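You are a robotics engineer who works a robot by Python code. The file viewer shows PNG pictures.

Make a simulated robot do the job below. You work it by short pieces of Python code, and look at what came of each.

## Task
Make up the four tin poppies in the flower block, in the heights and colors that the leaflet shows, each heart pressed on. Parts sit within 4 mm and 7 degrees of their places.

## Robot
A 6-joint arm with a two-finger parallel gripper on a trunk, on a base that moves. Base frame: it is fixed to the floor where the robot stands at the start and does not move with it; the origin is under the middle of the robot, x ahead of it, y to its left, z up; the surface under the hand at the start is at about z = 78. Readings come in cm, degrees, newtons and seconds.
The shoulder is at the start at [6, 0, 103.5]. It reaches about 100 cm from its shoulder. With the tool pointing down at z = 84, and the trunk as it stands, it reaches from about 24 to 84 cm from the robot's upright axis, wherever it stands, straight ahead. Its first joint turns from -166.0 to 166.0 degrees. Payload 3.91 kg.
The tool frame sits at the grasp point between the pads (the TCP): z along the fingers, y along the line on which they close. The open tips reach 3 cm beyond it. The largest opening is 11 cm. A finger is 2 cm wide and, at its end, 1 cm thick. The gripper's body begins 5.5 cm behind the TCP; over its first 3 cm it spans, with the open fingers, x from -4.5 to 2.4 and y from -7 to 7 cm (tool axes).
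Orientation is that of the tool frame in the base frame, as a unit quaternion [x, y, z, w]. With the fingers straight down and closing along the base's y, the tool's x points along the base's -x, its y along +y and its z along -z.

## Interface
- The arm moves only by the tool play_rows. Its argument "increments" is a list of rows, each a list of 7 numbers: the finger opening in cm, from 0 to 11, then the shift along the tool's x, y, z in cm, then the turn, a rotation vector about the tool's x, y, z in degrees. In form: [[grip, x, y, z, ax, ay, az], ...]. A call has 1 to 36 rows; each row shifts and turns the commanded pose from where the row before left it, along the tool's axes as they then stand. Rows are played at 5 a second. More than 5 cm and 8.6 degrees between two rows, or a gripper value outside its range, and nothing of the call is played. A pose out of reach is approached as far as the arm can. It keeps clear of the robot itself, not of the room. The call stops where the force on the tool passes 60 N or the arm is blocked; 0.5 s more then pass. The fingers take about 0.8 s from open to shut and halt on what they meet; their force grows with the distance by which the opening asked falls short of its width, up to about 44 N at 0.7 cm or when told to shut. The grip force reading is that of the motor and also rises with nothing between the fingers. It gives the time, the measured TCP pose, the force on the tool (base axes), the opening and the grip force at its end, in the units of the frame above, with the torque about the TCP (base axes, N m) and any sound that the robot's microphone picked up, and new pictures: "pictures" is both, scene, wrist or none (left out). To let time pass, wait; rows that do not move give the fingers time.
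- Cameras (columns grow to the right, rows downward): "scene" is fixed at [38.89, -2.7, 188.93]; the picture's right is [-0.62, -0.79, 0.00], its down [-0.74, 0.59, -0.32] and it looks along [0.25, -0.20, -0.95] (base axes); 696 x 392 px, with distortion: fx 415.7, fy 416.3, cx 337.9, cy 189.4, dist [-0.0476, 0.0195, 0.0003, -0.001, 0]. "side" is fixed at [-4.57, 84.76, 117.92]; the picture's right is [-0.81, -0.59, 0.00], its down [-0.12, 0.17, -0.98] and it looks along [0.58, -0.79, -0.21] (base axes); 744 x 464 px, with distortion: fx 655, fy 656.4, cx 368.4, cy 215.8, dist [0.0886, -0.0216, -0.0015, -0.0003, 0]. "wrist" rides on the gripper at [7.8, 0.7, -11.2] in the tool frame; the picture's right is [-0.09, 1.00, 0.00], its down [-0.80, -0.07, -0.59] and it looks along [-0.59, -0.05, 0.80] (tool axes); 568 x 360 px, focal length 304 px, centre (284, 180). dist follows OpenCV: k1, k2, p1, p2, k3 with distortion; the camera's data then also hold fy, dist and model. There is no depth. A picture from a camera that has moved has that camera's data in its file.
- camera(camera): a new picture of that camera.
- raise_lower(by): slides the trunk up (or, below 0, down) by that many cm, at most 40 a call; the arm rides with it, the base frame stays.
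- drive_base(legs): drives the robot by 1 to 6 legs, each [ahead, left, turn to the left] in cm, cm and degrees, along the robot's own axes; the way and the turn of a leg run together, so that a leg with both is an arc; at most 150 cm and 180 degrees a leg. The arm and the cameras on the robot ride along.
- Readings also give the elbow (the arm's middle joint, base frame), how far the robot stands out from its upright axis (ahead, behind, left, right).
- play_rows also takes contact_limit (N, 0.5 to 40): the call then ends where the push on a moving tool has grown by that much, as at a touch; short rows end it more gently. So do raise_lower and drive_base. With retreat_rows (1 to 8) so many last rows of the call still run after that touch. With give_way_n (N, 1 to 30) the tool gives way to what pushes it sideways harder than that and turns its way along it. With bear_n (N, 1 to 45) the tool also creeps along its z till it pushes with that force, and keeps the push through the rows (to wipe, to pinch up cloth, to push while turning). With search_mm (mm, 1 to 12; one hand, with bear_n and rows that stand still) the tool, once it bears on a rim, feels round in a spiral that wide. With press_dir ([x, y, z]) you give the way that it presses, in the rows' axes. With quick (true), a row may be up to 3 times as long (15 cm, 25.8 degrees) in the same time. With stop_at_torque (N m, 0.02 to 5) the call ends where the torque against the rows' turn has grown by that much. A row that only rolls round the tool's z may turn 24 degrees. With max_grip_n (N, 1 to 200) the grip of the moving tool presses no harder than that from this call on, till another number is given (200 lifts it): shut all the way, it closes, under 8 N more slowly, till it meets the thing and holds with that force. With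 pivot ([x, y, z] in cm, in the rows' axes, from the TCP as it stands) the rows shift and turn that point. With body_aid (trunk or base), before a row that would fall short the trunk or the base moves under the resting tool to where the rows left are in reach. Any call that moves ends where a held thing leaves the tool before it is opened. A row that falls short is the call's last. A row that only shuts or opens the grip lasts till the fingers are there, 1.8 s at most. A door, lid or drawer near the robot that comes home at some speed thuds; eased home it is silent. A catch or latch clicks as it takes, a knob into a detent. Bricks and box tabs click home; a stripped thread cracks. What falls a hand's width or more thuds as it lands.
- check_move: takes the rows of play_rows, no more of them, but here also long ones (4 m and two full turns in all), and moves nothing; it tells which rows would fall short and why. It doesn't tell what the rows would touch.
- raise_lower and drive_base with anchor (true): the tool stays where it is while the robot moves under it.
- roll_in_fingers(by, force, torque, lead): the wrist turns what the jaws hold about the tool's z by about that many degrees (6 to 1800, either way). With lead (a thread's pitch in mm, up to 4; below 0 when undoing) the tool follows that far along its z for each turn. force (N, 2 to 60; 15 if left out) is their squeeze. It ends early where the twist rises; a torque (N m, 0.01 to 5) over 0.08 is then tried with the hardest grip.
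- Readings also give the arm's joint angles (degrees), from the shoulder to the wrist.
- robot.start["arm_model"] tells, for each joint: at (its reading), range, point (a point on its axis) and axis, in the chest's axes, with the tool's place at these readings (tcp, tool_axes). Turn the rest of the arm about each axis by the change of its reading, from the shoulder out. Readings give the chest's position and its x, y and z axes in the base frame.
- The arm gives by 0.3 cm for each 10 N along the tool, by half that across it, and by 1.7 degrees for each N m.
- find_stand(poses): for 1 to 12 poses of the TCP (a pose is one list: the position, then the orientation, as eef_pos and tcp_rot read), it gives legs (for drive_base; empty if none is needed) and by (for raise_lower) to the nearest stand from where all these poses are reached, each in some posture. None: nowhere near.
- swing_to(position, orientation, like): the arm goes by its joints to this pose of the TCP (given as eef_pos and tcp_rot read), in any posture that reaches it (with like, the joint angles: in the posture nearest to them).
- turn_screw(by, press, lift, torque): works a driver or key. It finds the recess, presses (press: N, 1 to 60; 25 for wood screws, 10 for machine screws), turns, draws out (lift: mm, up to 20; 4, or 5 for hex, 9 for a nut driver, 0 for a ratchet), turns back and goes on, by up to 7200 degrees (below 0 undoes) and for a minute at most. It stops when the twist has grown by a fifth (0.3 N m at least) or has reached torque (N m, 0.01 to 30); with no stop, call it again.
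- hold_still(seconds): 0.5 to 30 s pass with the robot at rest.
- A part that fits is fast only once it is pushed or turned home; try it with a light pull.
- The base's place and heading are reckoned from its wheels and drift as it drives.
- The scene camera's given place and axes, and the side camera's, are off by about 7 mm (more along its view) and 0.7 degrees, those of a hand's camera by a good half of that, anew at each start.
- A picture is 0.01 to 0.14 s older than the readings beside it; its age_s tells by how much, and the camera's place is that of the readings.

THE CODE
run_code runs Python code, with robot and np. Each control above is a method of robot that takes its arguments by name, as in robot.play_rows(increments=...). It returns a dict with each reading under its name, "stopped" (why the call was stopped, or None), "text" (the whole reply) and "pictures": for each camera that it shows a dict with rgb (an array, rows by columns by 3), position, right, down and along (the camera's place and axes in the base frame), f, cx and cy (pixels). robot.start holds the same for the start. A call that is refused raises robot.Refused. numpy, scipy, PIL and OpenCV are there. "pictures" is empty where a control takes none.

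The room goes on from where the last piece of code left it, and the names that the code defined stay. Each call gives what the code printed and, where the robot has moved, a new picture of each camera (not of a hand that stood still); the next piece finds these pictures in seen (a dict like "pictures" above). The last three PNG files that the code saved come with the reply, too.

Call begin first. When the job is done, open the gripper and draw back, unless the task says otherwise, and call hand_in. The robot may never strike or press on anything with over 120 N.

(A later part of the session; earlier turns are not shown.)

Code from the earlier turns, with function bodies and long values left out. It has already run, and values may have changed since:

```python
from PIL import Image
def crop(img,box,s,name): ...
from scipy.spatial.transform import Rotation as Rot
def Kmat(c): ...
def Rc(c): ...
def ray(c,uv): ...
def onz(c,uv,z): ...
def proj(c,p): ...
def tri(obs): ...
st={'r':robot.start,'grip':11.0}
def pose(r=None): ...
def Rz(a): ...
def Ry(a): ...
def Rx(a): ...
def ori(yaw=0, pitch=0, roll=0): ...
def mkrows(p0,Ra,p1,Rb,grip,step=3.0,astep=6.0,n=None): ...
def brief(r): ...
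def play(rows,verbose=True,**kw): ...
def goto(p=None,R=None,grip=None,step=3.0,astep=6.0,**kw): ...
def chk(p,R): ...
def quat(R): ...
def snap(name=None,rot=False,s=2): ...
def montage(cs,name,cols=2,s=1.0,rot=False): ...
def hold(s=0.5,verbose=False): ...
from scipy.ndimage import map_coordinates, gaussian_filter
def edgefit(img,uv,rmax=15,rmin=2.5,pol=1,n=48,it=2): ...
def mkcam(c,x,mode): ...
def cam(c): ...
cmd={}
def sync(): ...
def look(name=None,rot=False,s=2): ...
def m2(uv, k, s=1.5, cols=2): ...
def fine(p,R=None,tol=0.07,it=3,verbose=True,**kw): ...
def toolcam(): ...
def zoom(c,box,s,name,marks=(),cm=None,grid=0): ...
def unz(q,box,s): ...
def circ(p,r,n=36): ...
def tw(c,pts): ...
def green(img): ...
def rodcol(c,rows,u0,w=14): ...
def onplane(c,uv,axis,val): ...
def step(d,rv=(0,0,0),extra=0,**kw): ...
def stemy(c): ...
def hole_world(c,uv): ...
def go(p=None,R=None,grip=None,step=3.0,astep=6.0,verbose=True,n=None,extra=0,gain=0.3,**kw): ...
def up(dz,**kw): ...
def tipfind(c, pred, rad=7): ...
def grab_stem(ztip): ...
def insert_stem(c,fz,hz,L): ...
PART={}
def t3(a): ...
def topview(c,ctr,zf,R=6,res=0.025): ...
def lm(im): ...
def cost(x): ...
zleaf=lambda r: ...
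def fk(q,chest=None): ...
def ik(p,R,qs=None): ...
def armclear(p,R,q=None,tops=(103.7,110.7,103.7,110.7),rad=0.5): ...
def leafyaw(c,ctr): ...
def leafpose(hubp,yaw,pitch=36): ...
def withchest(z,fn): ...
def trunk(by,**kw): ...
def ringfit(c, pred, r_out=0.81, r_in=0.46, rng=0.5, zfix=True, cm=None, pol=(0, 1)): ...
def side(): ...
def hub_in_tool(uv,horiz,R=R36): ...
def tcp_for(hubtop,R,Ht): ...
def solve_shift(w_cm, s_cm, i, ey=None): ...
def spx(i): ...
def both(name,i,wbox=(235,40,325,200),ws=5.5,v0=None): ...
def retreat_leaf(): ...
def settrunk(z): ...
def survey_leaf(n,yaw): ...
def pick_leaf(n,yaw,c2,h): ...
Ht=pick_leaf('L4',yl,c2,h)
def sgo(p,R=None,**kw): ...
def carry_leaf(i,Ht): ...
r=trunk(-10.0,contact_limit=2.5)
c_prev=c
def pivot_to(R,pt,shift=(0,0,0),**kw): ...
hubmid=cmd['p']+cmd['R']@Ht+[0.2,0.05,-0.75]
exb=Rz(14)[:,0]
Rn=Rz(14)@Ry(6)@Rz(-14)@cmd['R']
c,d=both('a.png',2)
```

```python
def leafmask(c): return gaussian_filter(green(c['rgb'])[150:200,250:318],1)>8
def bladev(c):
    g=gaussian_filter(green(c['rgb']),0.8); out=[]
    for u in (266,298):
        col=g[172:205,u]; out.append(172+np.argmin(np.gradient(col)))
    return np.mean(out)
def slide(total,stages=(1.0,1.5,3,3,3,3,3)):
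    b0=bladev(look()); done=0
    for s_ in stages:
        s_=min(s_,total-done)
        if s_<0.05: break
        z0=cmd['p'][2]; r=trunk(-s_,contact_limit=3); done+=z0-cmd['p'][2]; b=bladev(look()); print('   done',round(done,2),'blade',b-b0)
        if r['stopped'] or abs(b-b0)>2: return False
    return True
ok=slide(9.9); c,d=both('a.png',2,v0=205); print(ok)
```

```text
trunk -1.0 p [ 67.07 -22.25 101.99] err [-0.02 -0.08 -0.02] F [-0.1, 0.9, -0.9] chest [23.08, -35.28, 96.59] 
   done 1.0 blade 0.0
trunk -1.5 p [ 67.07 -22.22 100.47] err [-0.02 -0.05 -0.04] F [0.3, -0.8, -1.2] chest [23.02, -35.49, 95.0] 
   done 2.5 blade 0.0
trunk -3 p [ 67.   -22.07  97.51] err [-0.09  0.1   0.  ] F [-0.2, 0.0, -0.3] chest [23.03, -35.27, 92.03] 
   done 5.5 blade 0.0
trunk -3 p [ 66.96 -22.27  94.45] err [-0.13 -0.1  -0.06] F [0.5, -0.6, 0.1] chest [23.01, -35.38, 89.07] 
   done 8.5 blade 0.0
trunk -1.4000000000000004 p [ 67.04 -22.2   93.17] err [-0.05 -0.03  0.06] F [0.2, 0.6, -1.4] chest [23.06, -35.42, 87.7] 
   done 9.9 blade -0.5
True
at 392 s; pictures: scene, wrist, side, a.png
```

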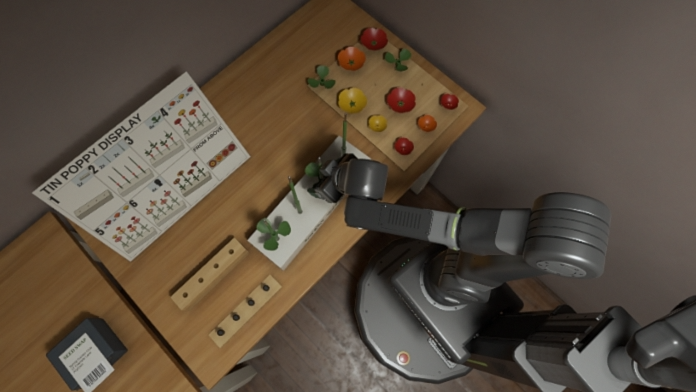

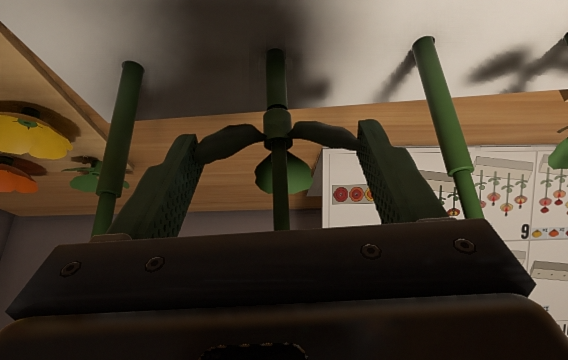

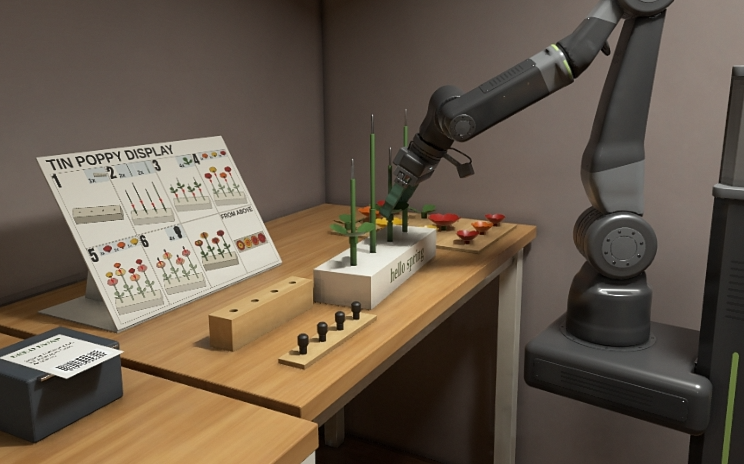

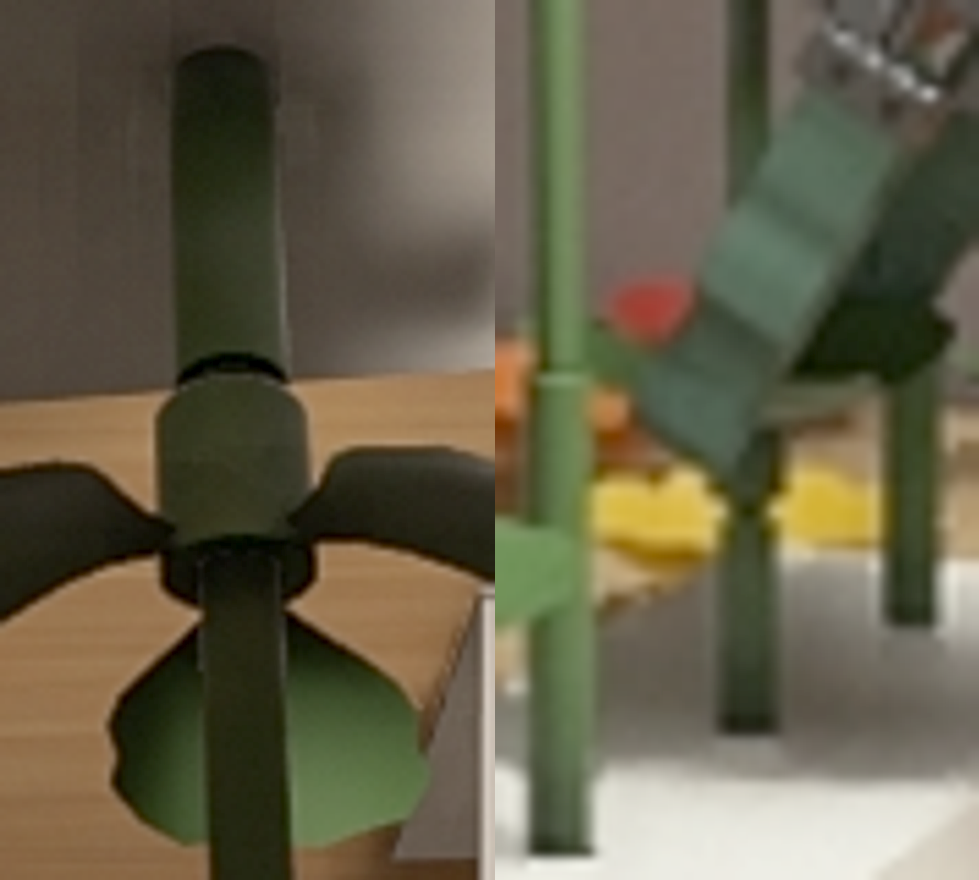

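```python
up(-0.25,verbose=False); go(grip=9.2,extra=3); c,d=both('b.png',2,v0=205)
retreat_leaf()
def survey_leaf(n,yaw):
    sgo([76,-52,118],ori(0,25,0),verbose=False); settrunk(87)
    Rv=ori(yaw,0,0); pv=PART[n]+[0,0,9]
    sgo([80,-55,104],ori(0,0,0),verbose=False,grip=8.85)
    sgo([*pv[:2],100],Rv,verbose=False); sgo(pv,Rv)
    c=look(); h,s_=ringfit(c,PART[n]); y=leafyaw(c,h); y=y+120*round((yaw-y)/120); print(n,h,s_,y); PART[n]=h
    return c,y
c,yl=survey_leaf('L1',-83)
p,R=leafpose(PART['L1'],yl); print(armclear(p,R))
sgo(p+[0,0,3.5],R); c2=look(); h,s_=ringfit(c2,PART['L1']); print(h,s_)
assert s_>0.85 and abs(yl+83)<6
Ht=pick_leaf('L1',yl,c2,h)
```

```text
t394 p [ 67.08 -22.21  92.74] err [-0.01 -0.04 -0.12] [-0.19 -0.39  0.2 ] F [ 0.2  0.5 -0.3] op 9.23 0.0  
t398 p [ 63.1  -23.26  99.62] err [-0.1  -0.12 -0.16] [ 0.07 -0.5   0.16] F [ 0.1 -0.2  0.7] op 9.23 0.0  
t409 p [ 87.1  -64.68  89.38] err [-0.06 -0.1  -0.17] [ 0.02 -0.32  0.22] F [-0.6  0.4  1.1] op 8.91 0.0  
L1 [ 86.98 -64.72  80.55] 0.9853182824869955 -82.93699177889346
(array([ 11.,  48.,   0.,  76., -44.,  53.,  99.]), np.float64(0.0), {'fore': 7.1, 'wr': 14.2, 'w2': 19.7, 'body': 26.8, 'back': 22.6, 'cam': 17.8})
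t412 p [ 86.88 -62.57  86.62] err [0.16 0.11 0.01] [ 0.11 -0.05 -0.14] F [-0.2  0.2 -0.6] op 8.91 0.1  
[ 87.08 -64.77  80.55] 0.9857597450065617
lat,fwd -0.07307213726849497 0.13694774414736877
t414 p [ 86.84 -62.78  84.34] err [ 0.13  0.01 -0.06] [ 0.08 -0.03 -0.1 ] F [-0.9 -0.4 -0.5] op 8.91 0.1  
lat -0.05568312210306824 0.9523205800765836
t417 p [ 86.67 -62.7   83.18] err [-0.03  0.1   0.03] [ 0.08 -0.03 -0.1 ] F [-0.9  0.1 -0.7] op 8.91 0.1  
t419 p [ 86.71 -62.69  83.2 ] err [0.01 0.11 0.05] [-0.01  0.09  0.03] F [ 1.4 -0.5  2.6] op 8.13 8.7  
t421 p [ 86.67 -62.81  84.26] err [-0.03 -0.01  0.11] [-0.01  0.09  0.03] F [ 0.2 -0.5 -0.2] op 8.13 8.7  
t423 p [ 86.71 -62.8   87.14] err [ 0.01 -0.   -0.01] [-0.01  0.09  0.03] F [ 0.2 -0.3  0.4] op 8.13 8.7  
horiz 1.9990409522860175 Ht [-0.13 -0.05  3.23] [ 2.   -0.05 -2.54] 0.8805909930917036
at 423 s; pictures: scene, wrist, side, b.png, a.png
```

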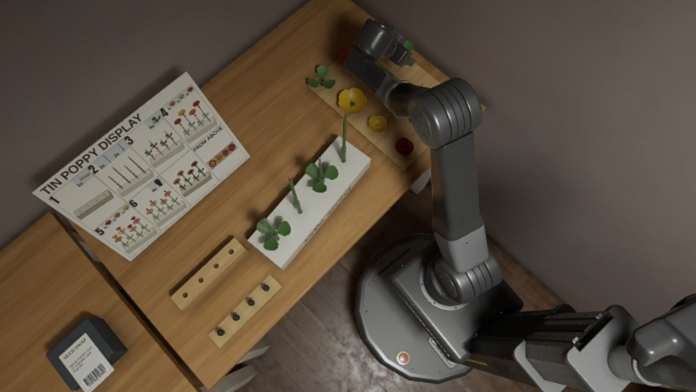

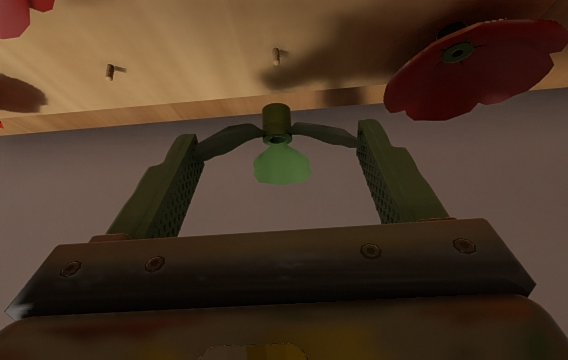

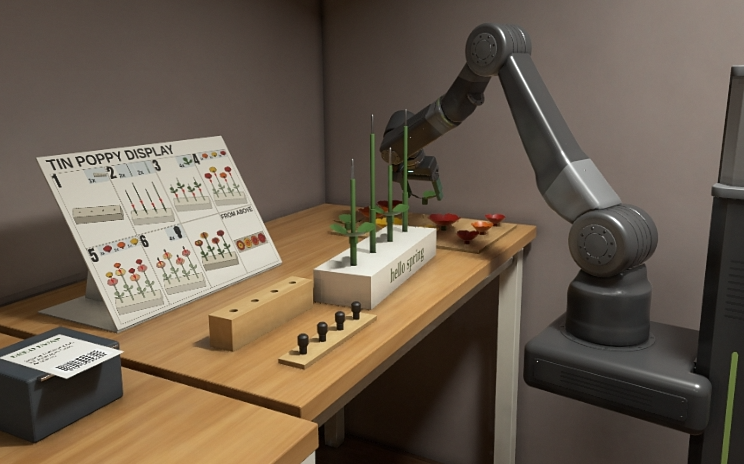

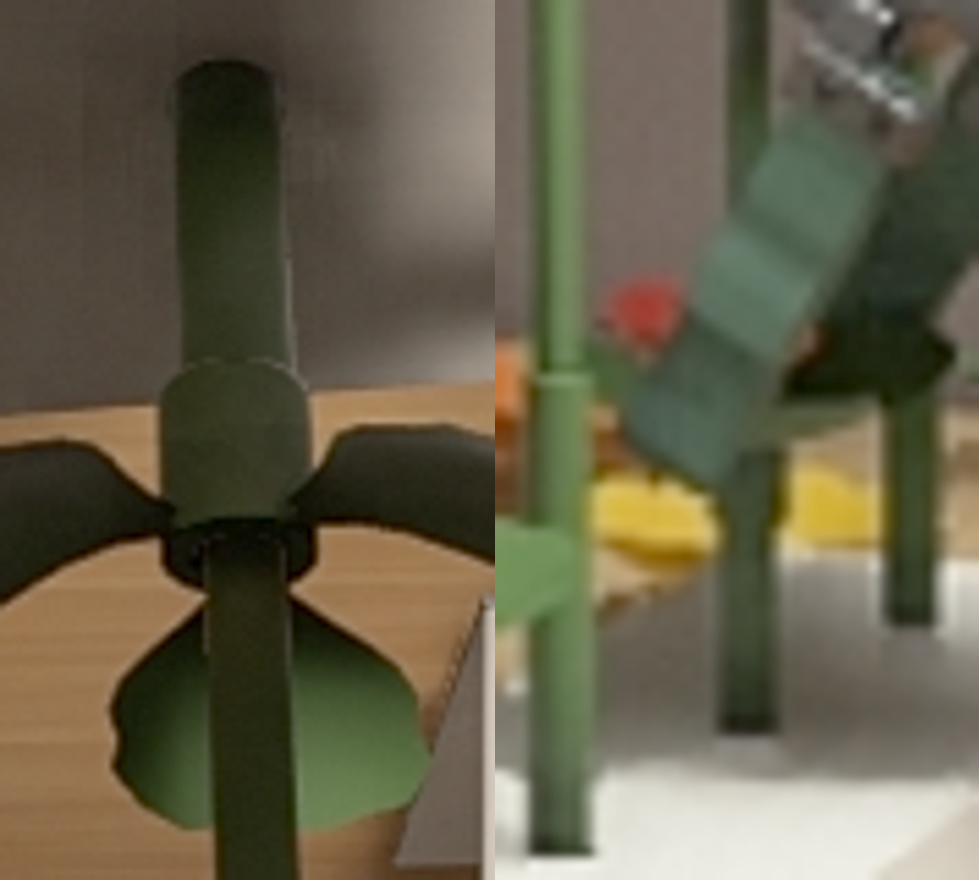

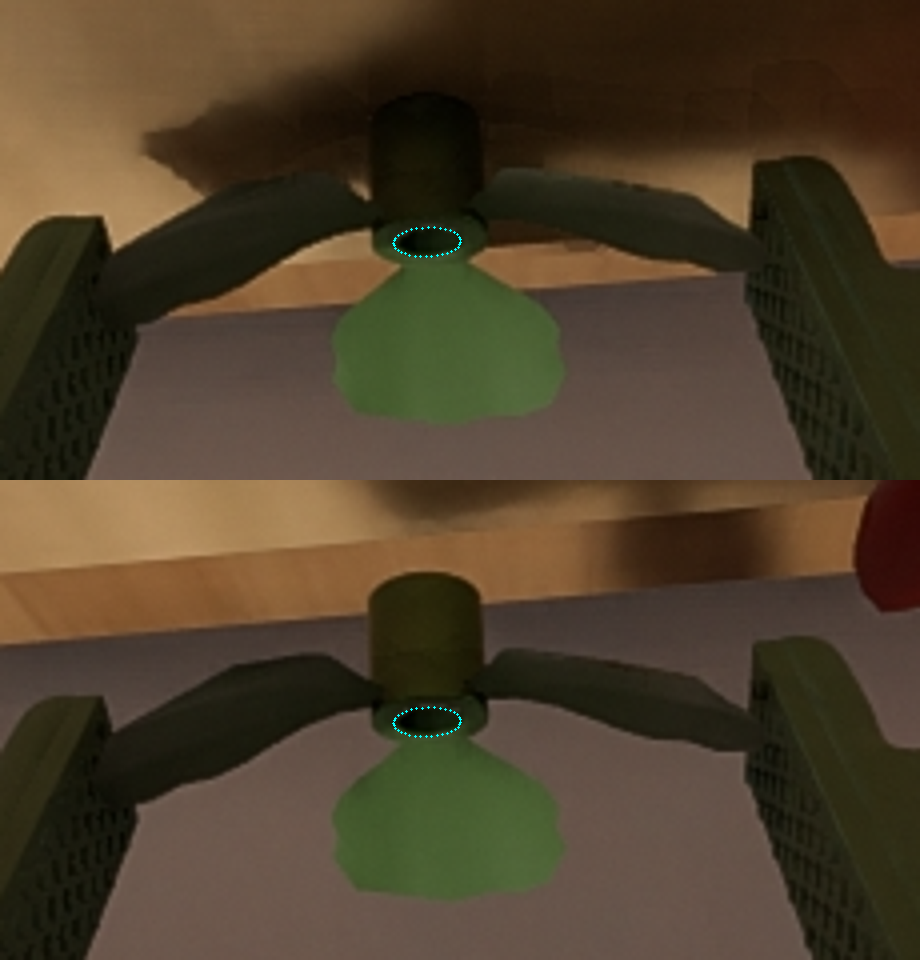

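```python
carry_leaf(1,Ht); c,d=both('a.png',1)
```

```text
trunk 15.9 p [ 86.67 -62.88 111.07] err [-0.04 -0.06 -0.01] F [0.1, -0.4, 0.1] chest [23.24, -35.37, 103.39] 
(array([-49.,   2.,   0., 108., -30.,  43.,  53.]), np.float64(0.0), {'fore': 21.1, 'wr': 20.5, 'w2': 14.0, 'body': 10.5, 'back': 13.5, 'cam': 14.6})
t436 p [ 64.45 -13.29 118.49] err [-0.1   0.09 -0.01] [-0.12 -0.19  0.21] F [ 0.3 -0.8  0.4] op 8.13 9.2  
t438 p [ 64.36 -13.28 115.66] err [-0.19  0.1  -0.08] [-0.02 -0.18  0.25] F [0.5 0.7 0.3] op 8.13 9.0
at 439 s; pictures: scene, wrist, side, a.png
```

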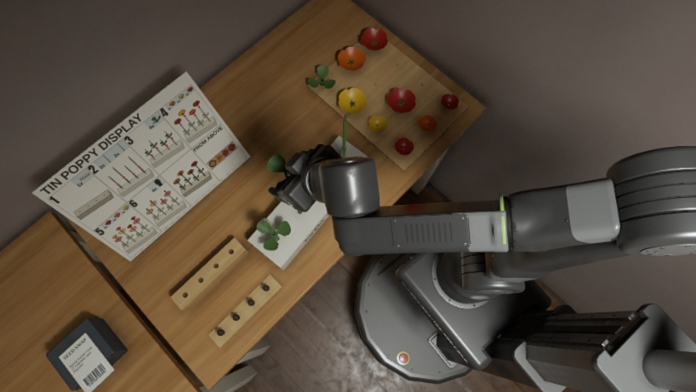

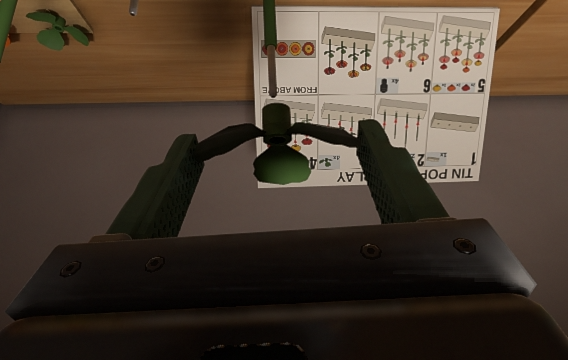

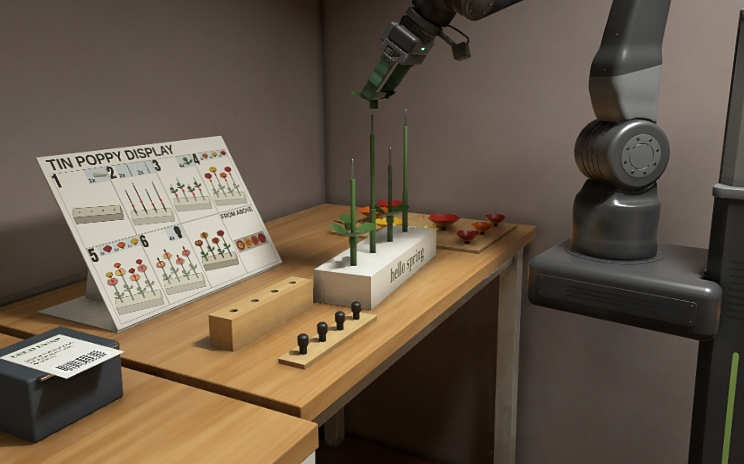

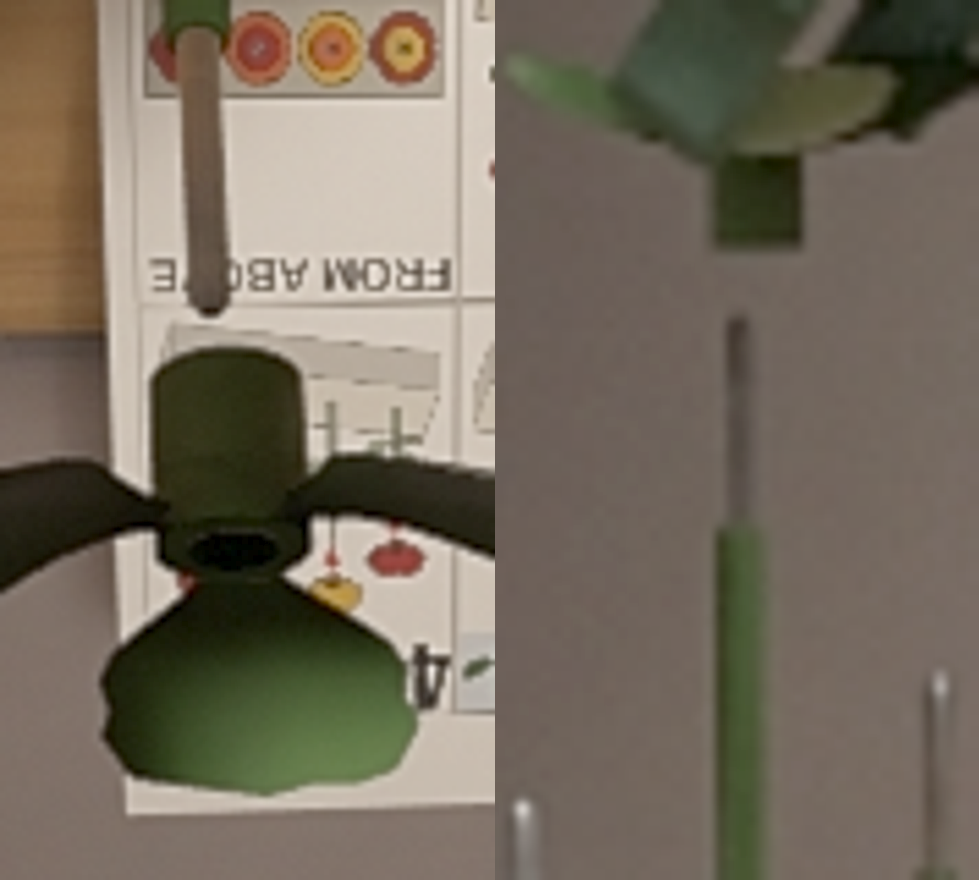

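```python
step([*solve_shift(-0.15,-1.68*spx(1),1),0]); trunk(-0.7,contact_limit=3); both('a.png',1)
r=trunk(-3.4,contact_limit=3); c,d=both('b.png',1)
```

```text
trunk -0.7 p [ 64.95 -13.56 115.13] err [ 0.04 -0.16  0.12] F [-0.1, -0.1, -0.6] chest [22.99, -35.33, 102.77] 
trunk -3.4 p [ 64.78 -13.57 111.77] err [-0.13 -0.17  0.16] F [0.6, -0.2, 0.3] chest [23.09, -35.43, 99.47]
at 444 s; pictures: scene, wrist, side, a.png, b.png
```

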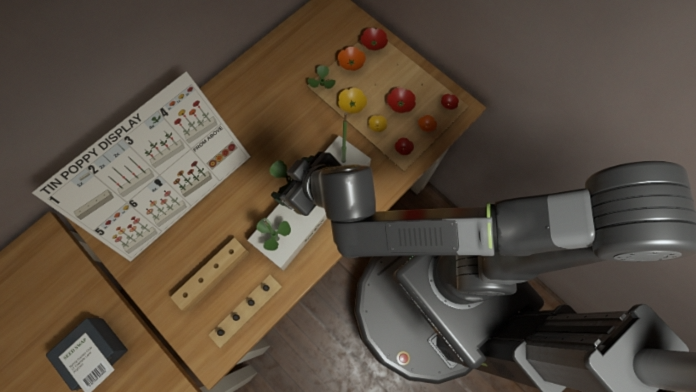

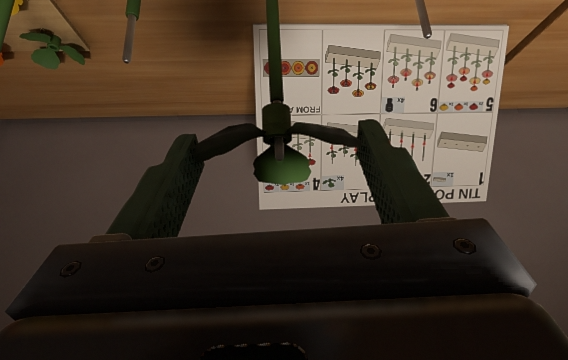

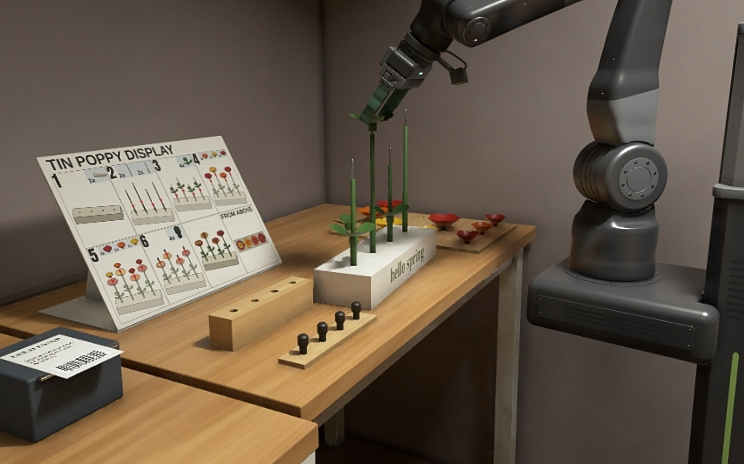

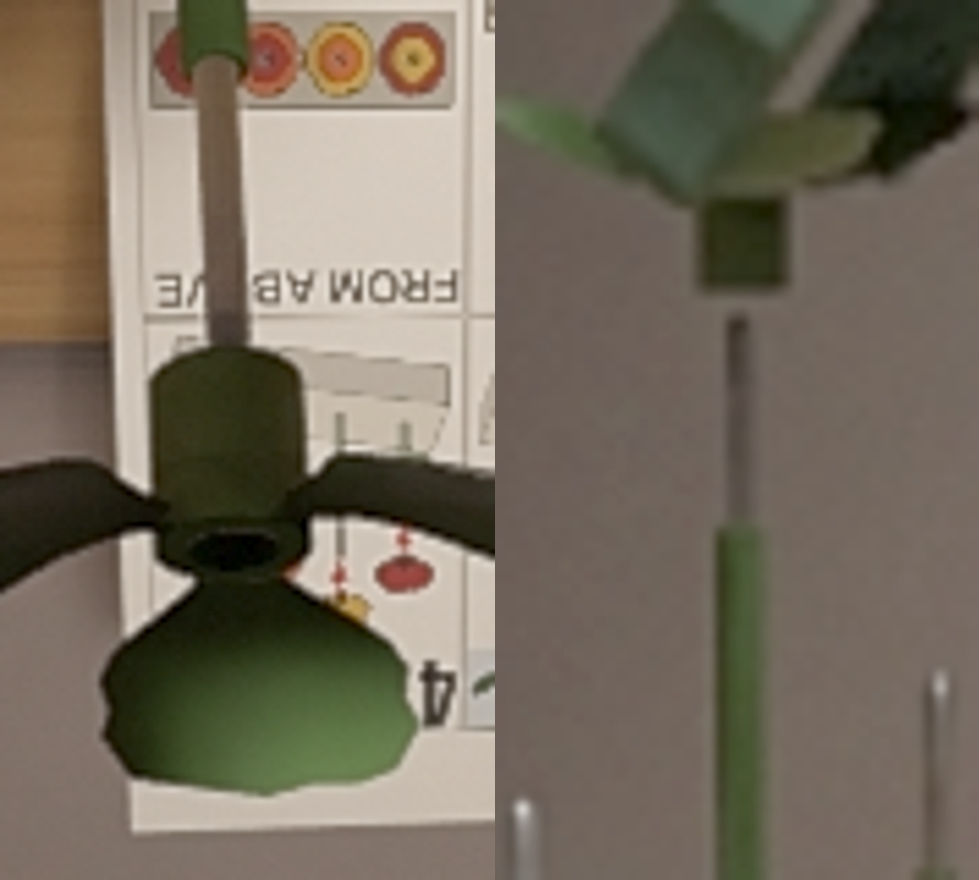

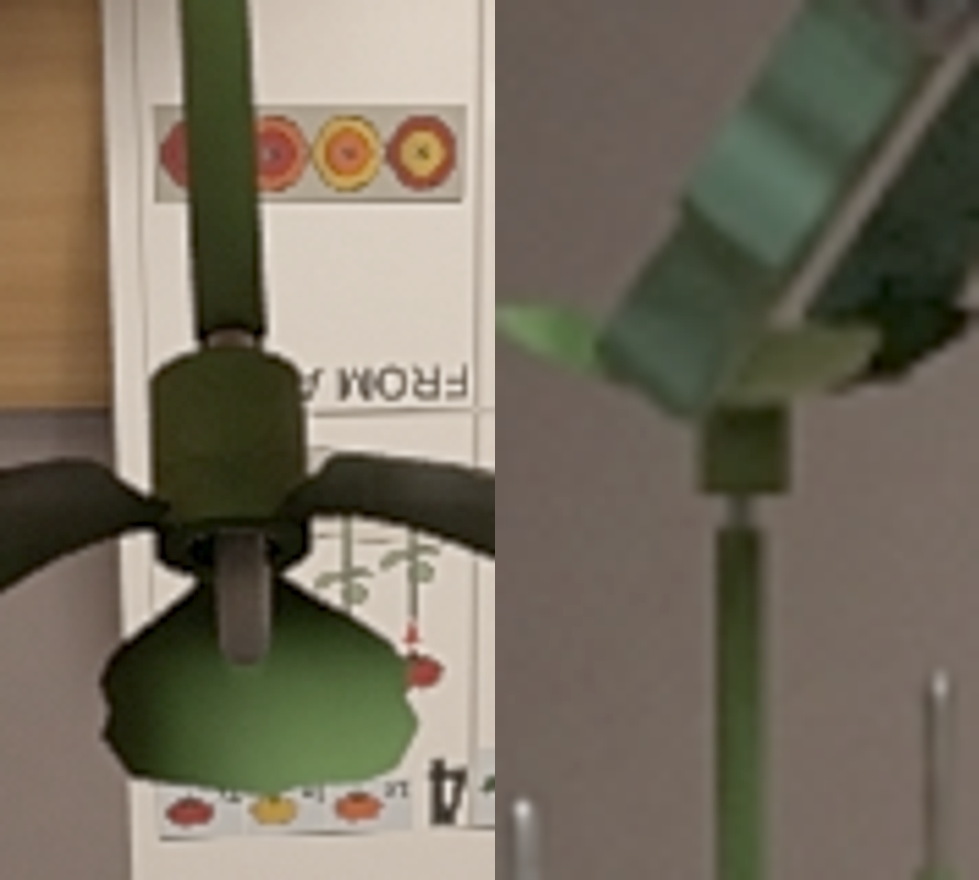

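```python
step([*solve_shift(0.07,-0.075,1),0]); both('a.png',1)
def slide_arm(total,stp=0.25):
    b0=bladev(look()); done=0
    while done<total-0.01:
        r=up(-stp,verbose=False,contact_limit=3); done+=stp; b=bladev(look()); print('   done',round(done,2),'blade',b-b0,r['force'])
        if r['stopped'] or abs(b-b0)>1.5: return False
    return True
ok=slide_arm(1.25); c,d=both('b.png',1); print(ok)
```

```text
done 0.25 blade 1.5 [0.3, -0.1, 0.1]
   done 0.5 blade 3.5 [-0.1, 0.2, -0.2]
False
at 448 s; pictures: scene, wrist, side, a.png, b.png
```

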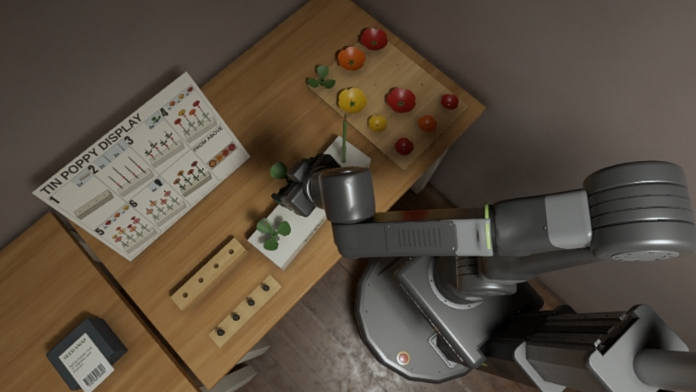

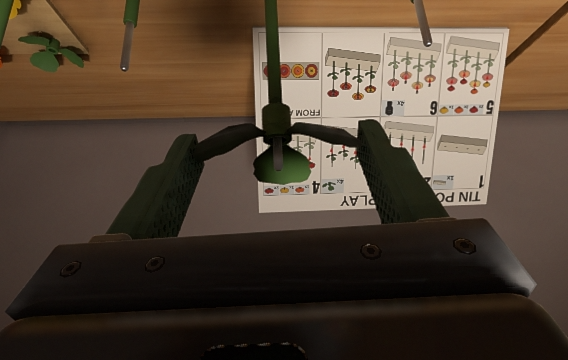

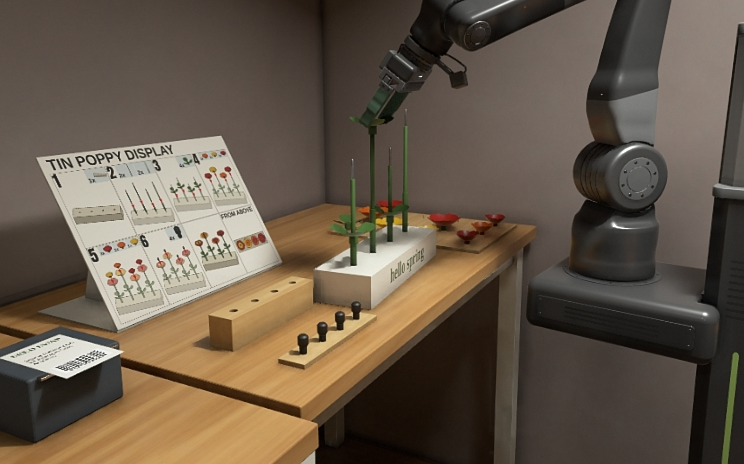

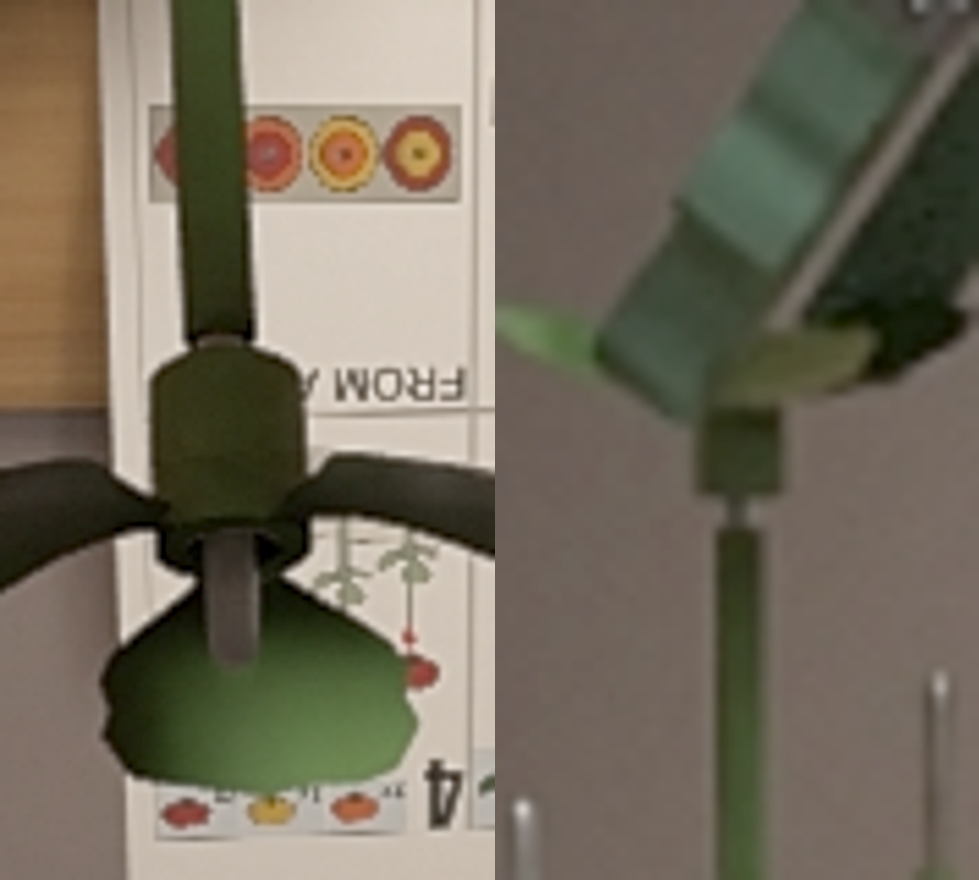

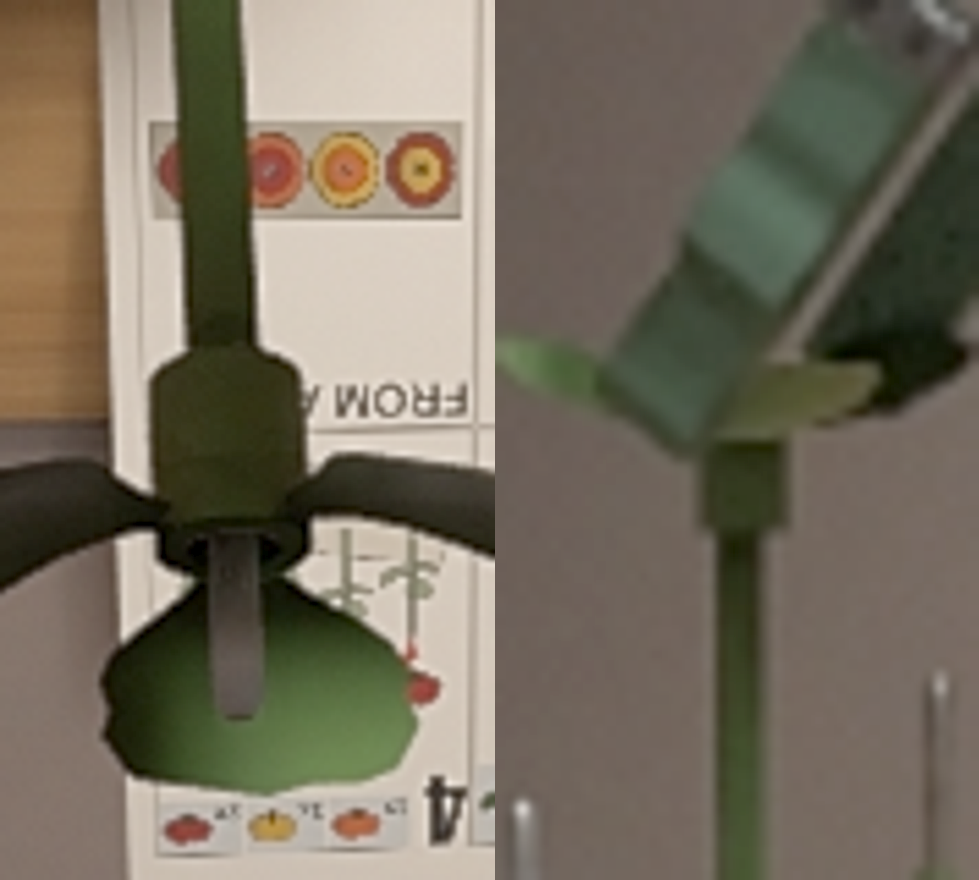

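```python
def bladev(c):
    g=gaussian_filter(c['rgb'][...,0].astype(float),0.7); out=[]
    for u in (262,266,270,295,299):
        vs=np.arange(172,200,0.1); col=map_coordinates(np.log(g+10),[vs,vs*0+u],order=1); gr=np.gradient(col)
        out.append(vs[np.argmax(gr)])
    return np.median(out)
step([*solve_shift(-0.02,-0.06,1),0])
ok=slide_arm(1.0,0.5); c,d=both('a.png',1); print(ok)
if ok:
    ok=slide(12.9,(1,2,3,3.5,3.5)); c,d=both('b.png',1,v0=195); print(ok)
```

```text
done 0.5 blade -0.09999999999999432 [0.1, 1.0, -1.0]
   done 1.0 blade -0.29999999999998295 [-0.1, 0.6, 0.0]
True
trunk -1 p [ 64.95 -13.54 109.26] err [-0.07 -0.22  0.15] F [-0.5, 0.3, -0.1] chest [23.03, -35.34, 98.64] 
   done 1.0 blade 0.09999999999999432
trunk -2 p [ 64.83 -13.44 107.27] err [-0.19 -0.12  0.16] F [1.2, -0.5, 0.3] chest [22.98, -35.26, 96.66] 
   done 3.0 blade -0.09999999999999432
trunk -3 p [ 65.01 -13.6  104.25] err [-0.01 -0.28  0.14] F [0.1, 0.4, 1.3] chest [23.11, -35.26, 93.49] 
   done 6.0 blade -0.09999999999999432
trunk -3.5 p [ 65.04 -13.58 100.76] err [ 0.02 -0.26  0.15] F [-0.1, 0.4, -0.3] chest [23.11, -35.28, 90.02] 
   done 9.5 blade -0.09999999999999432
trunk -3.4000000000000004 p [ 64.91 -13.53  97.38] err [-0.11 -0.21  0.17] F [0.1, -0.3, 0.3] chest [23.08, -35.36, 86.65] 
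   done 12.9 blade -0.19999999999998863
True
at 466 s; pictures: scene, wrist, side, a.png, b.png
```

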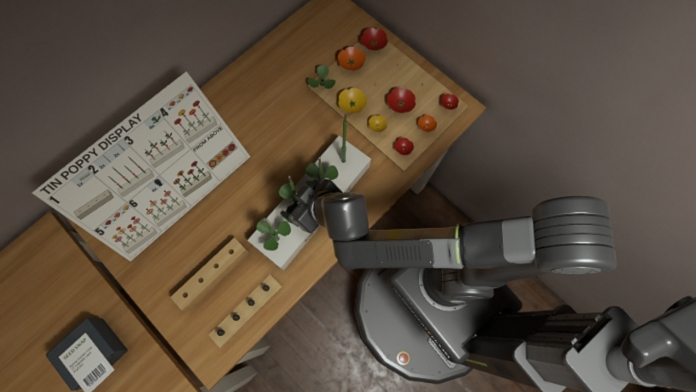

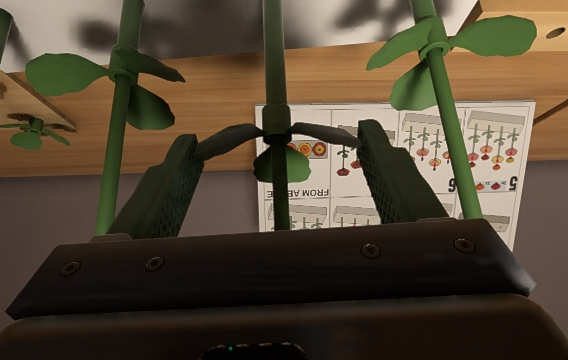

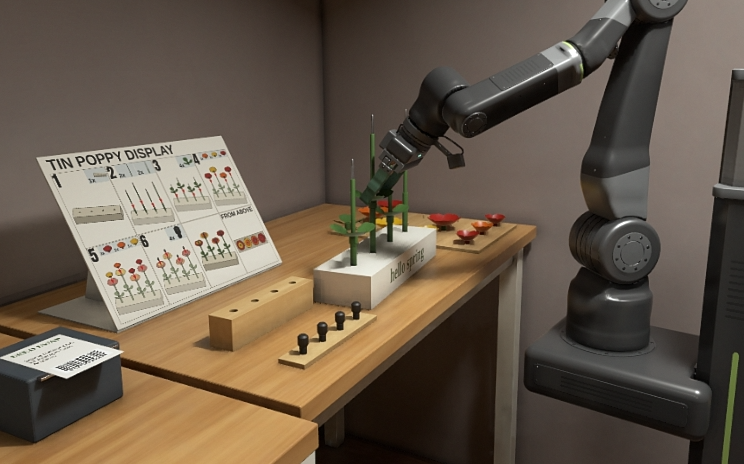

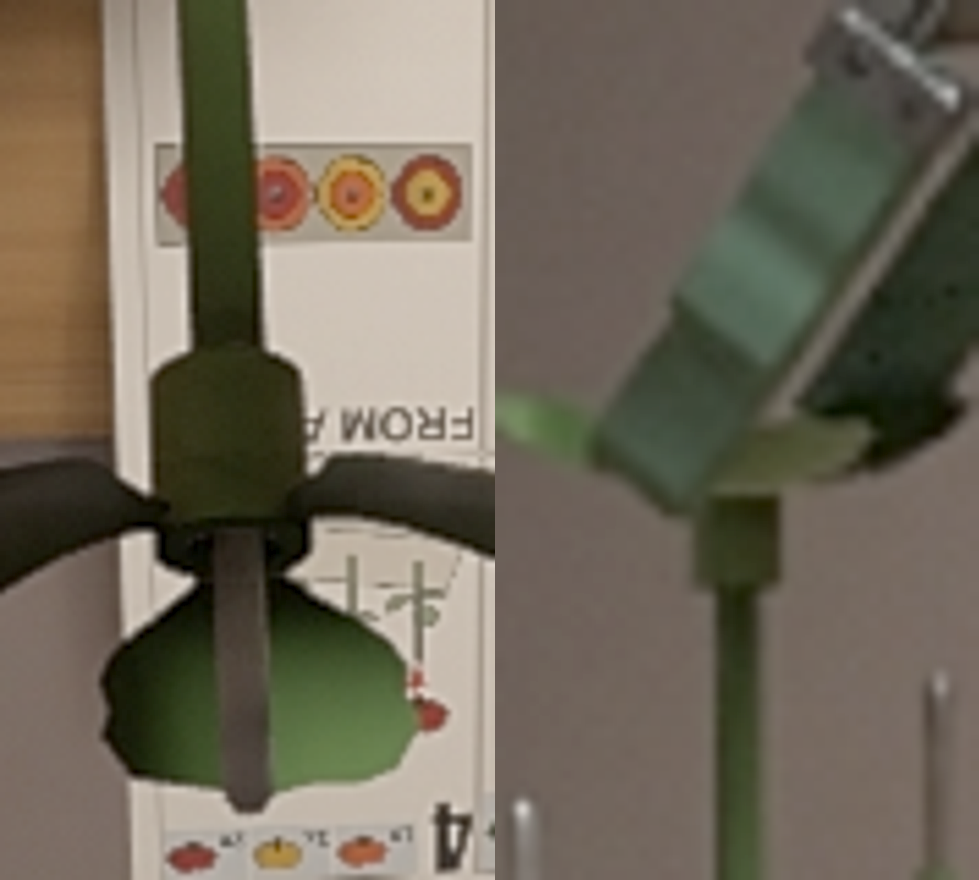

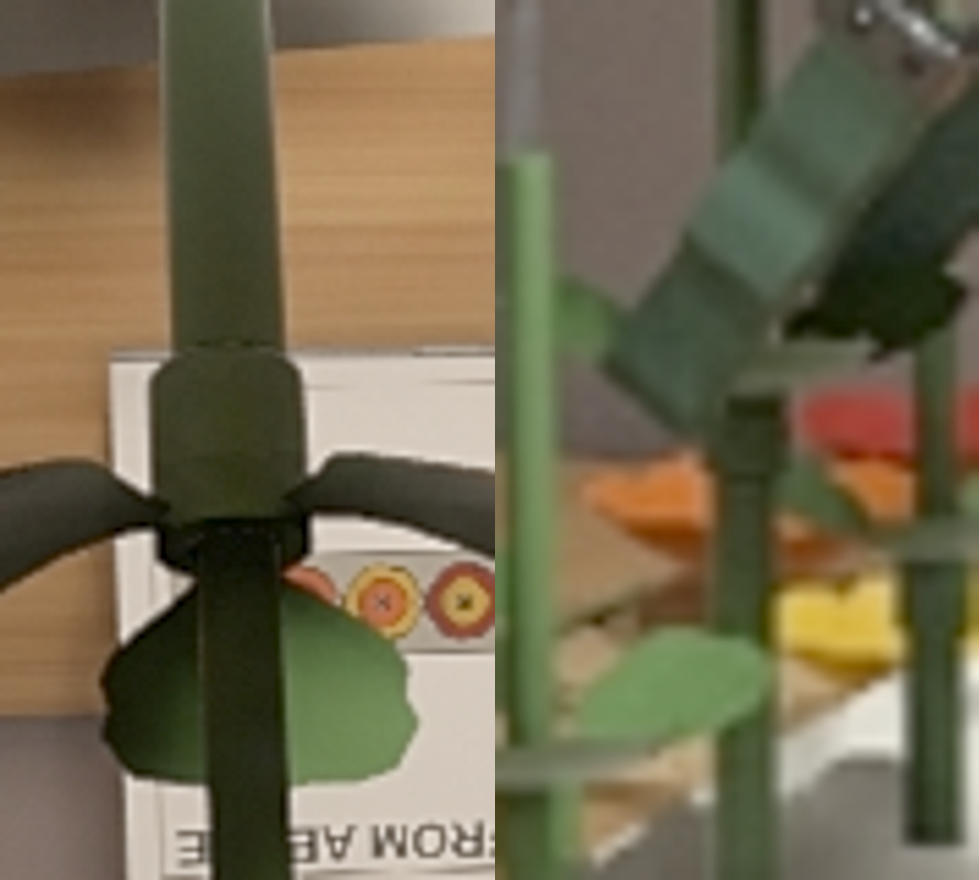

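```python
go(grip=9.2,extra=3); c,d=both('b.png',1,v0=195)
retreat_leaf()
def pathclear(p,R,n=6,**kw):
    q=st['r']['joint angles']; worst={}
    rv=Rot.from_matrix(R@cmd['R'].T).as_rotvec()
    for t in np.linspace(0,1,n+1)[1:]:
        q,e,o=armclear(cmd['p']+(np.array(p)-cmd['p'])*t,Rot.from_rotvec(rv*t).as_matrix()@cmd['R'],q,**kw)
        for k,v in o.items(): worst[k]=min(worst.get(k,99),v)
    return worst
CL=dict(rad=0.5)
def sgo(p,R=None,**kw):
    R=cmd['R'] if R is None else R
    w=pathclear(p,R,**CL); assert min(w['fore'],w['wr'],w['w2'])>1.5,w
    t=robot.check_move(increments=mkrows(cmd['p'],cmd['R'],np.array(p,float),R,st['grip'],n=16))['text']
    assert t.startswith('every row is in reach'),t
    r=go(p,R,**kw); assert not r['stopped'],r['stopped']; return r
c,yl=survey_leaf('L2',75)
p,R=leafpose(PART['L2'],yl); print(armclear(p,R))
sgo(p+[0,0,3.5],R); c2=look(); h,s_=ringfit(c2,PART['L2']); print(h,s_)
assert s_>0.85 and abs(yl-75)<8
Ht=pick_leaf('L2',yl,c2,h)
```

```text
t468 p [ 64.91 -13.49  97.35] err [-0.11 -0.17  0.14] [-0.12 -0.19  0.21] F [ 0.9 -1.4 -0.6] op 9.25 0.1  
t472 p [ 60.4  -14.71 103.74] err [-0.05 -0.25  0.05] [-0.02 -0.18  0.25] F [-0.2  0.7 -0.5] op 9.25 0.1  
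Traceback (most recent call last):
  File "code55", line 18, in <module>
    c,yl=survey_leaf('L2',75)
         ~~~~~~~~~~~^^^^^^^^^
  File "code50", line 8, in survey_leaf
    sgo([*pv[:2],100],Rv,verbose=False); sgo(pv,Rv)
    ~~~^^^^^^^^^^^^^^^^^^^^^^^^^^^^^^^^
  File "code55", line 14, in sgo
    w=pathclear(p,R,**CL); assert min(w['fore'],w['wr'],w['w2'])>1.5,w
                                  ^^^^^^^^^^^^^^^^^^^^^^^^^^^^^^^^^^
AssertionError: {'fore': 1.0, 'wr': 18.6, 'w2': 20.2, 'body': 16.9, 'back': 17.8, 'cam': 20.4}
at 479 s; pictures: scene, wrist, side, b.png
```

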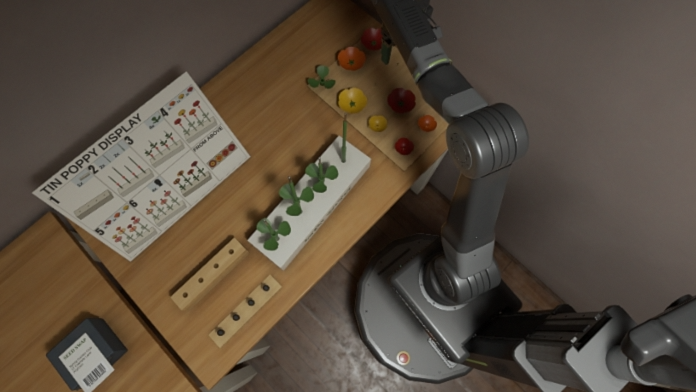

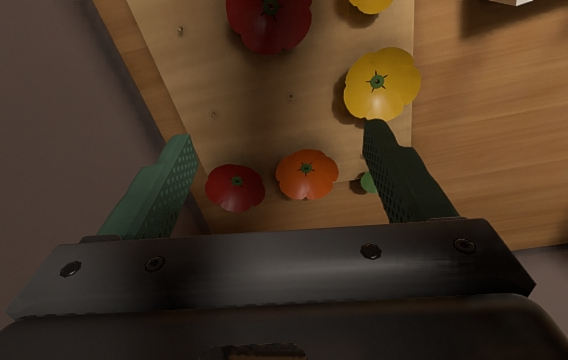

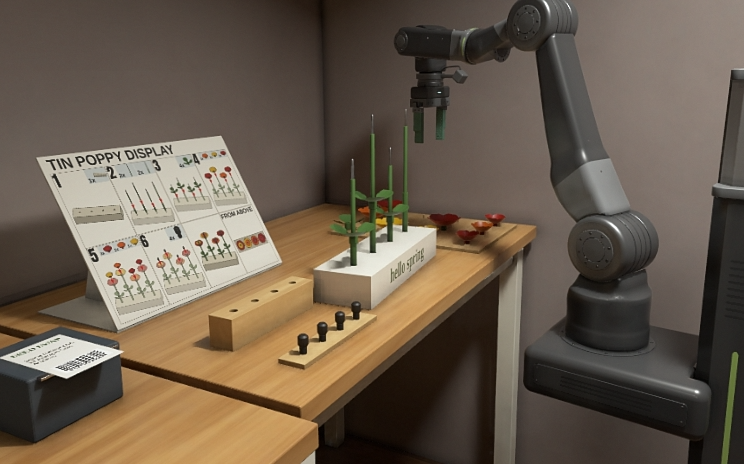

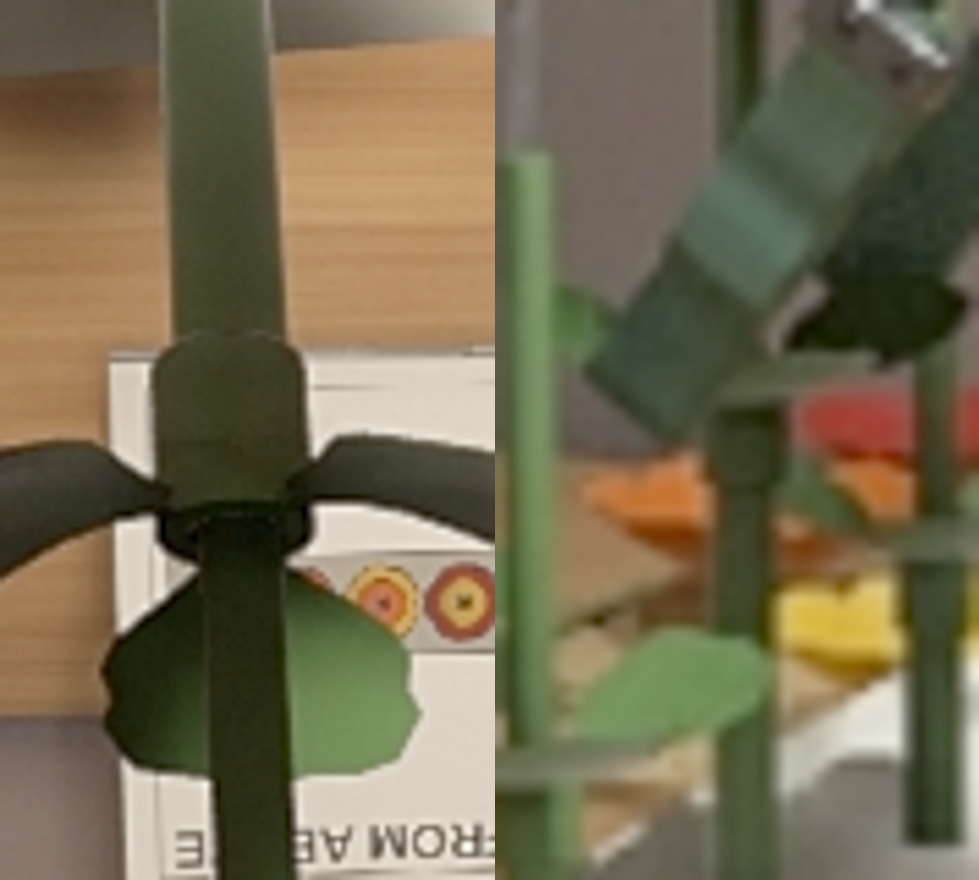

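```python
n='L2'
Rv=ori(75,25,0); pv=PART[n]+[0,0,7]-Rz(75)[:,0]*3
print(armclear(pv,Rv),armclear(pv+[0,0,6],Rv))
sgo([86,-55,100],ori(60,25,0),verbose=False); sgo(pv+[0,0,6],Rv,verbose=False); sgo(pv,Rv)
c=look(); h,s_=ringfit(c,PART[n]); y=leafyaw(c,h); yl=y+120*round((75-y)/120); print(h,PART[n],s_,yl); PART[n]=(h+PART[n])/2
p,R=leafpose(PART['L2'],yl); print(armclear(p,R))
sgo(p+[0,0,3.5],R); c2=look(); h,s_=ringfit(c2,PART['L2']); print(h,s_)
assert s_>0.85 and abs(yl-75)<8
Ht=pick_leaf('L2',yl,c2,h)
```

```text
(array([ 11.,  52.,   0.,  43.,  25.,  84., -88.]), np.float64(0.0), {'fore': 7.0, 'wr': 23.2, 'w2': 25.1, 'body': 20.3, 'back': 21.5, 'cam': 27.1}) (array([ 11.,  50.,   0.,  38.,  25.,  91., -85.]), np.float64(0.0), {'fore': 7.4, 'wr': 23.2, 'w2': 25.1, 'body': 20.3, 'back': 21.5, 'cam': 27.1})
t484 p [ 95.11 -44.91  87.7 ] err [0.07 0.11 0.15] [-0.05 -0.06 -0.08] F [-0.2  0.4 -0.5] op 8.76 0.1  
[ 95.98 -42.04  80.55] [ 95.81 -42.12  80.55] 0.9955159354030358 76.56559941091254
(array([ 13.,  56.,   0.,  45.,  36.,  81., -96.]), np.float64(0.0), {'fore': 8.8, 'wr': 25.6, 'w2': 26.0, 'body': 20.6, 'back': 22.0, 'cam': 27.5})
t486 p [ 95.37 -43.98  86.76] err [-0.05  0.1   0.15] [-0.17 -0.08  0.08] F [-0.2 -0.7 -0.3] op 8.76 0.1  
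[ 95.94 -41.89  80.55] 0.9920297289169895
lat,fwd -0.07701423856593292 0.10469766318680929
t488 p [ 95.58 -44.1   84.44] err [ 0.06 -0.1   0.04] [-0.05 -0.09 -0.12] F [ 0.   0.4 -0.3] op 8.76 0.0  
lat 0.08887231563565398 0.9920211744026237
t491 p [ 95.44 -44.11  83.22] err [-0.01 -0.1   0.07] [-0.03  0.01  0.08] F [-0.2 -0.1 -0.1] op 8.76 0.0  
t493 p [ 95.47 -44.07  83.24] err [ 0.02 -0.06  0.09] [-0.03  0.06 -0.07] F [-0.1  0.2  0.1] op 8.17 4.8  
t495 p [ 95.48 -43.93  84.17] err [0.03 0.08 0.02] [-0.    0.08 -0.16] F [-0.3 -0.2 -0.3] op 8.17 5.1  
t497 p [ 95.66 -44.02  87.1 ] err [ 0.21 -0.01 -0.05] [-0.    0.08 -0.16] F [0.3 0.  0.1] op 8.17 4.2  
horiz 2.0071826167069604 Ht [-0.16  0.05  3.2 ] [ 2.01  0.05 -2.5 ] 0.9850642328050695
at 497 s; pictures: scene, wrist, side, a.png
```

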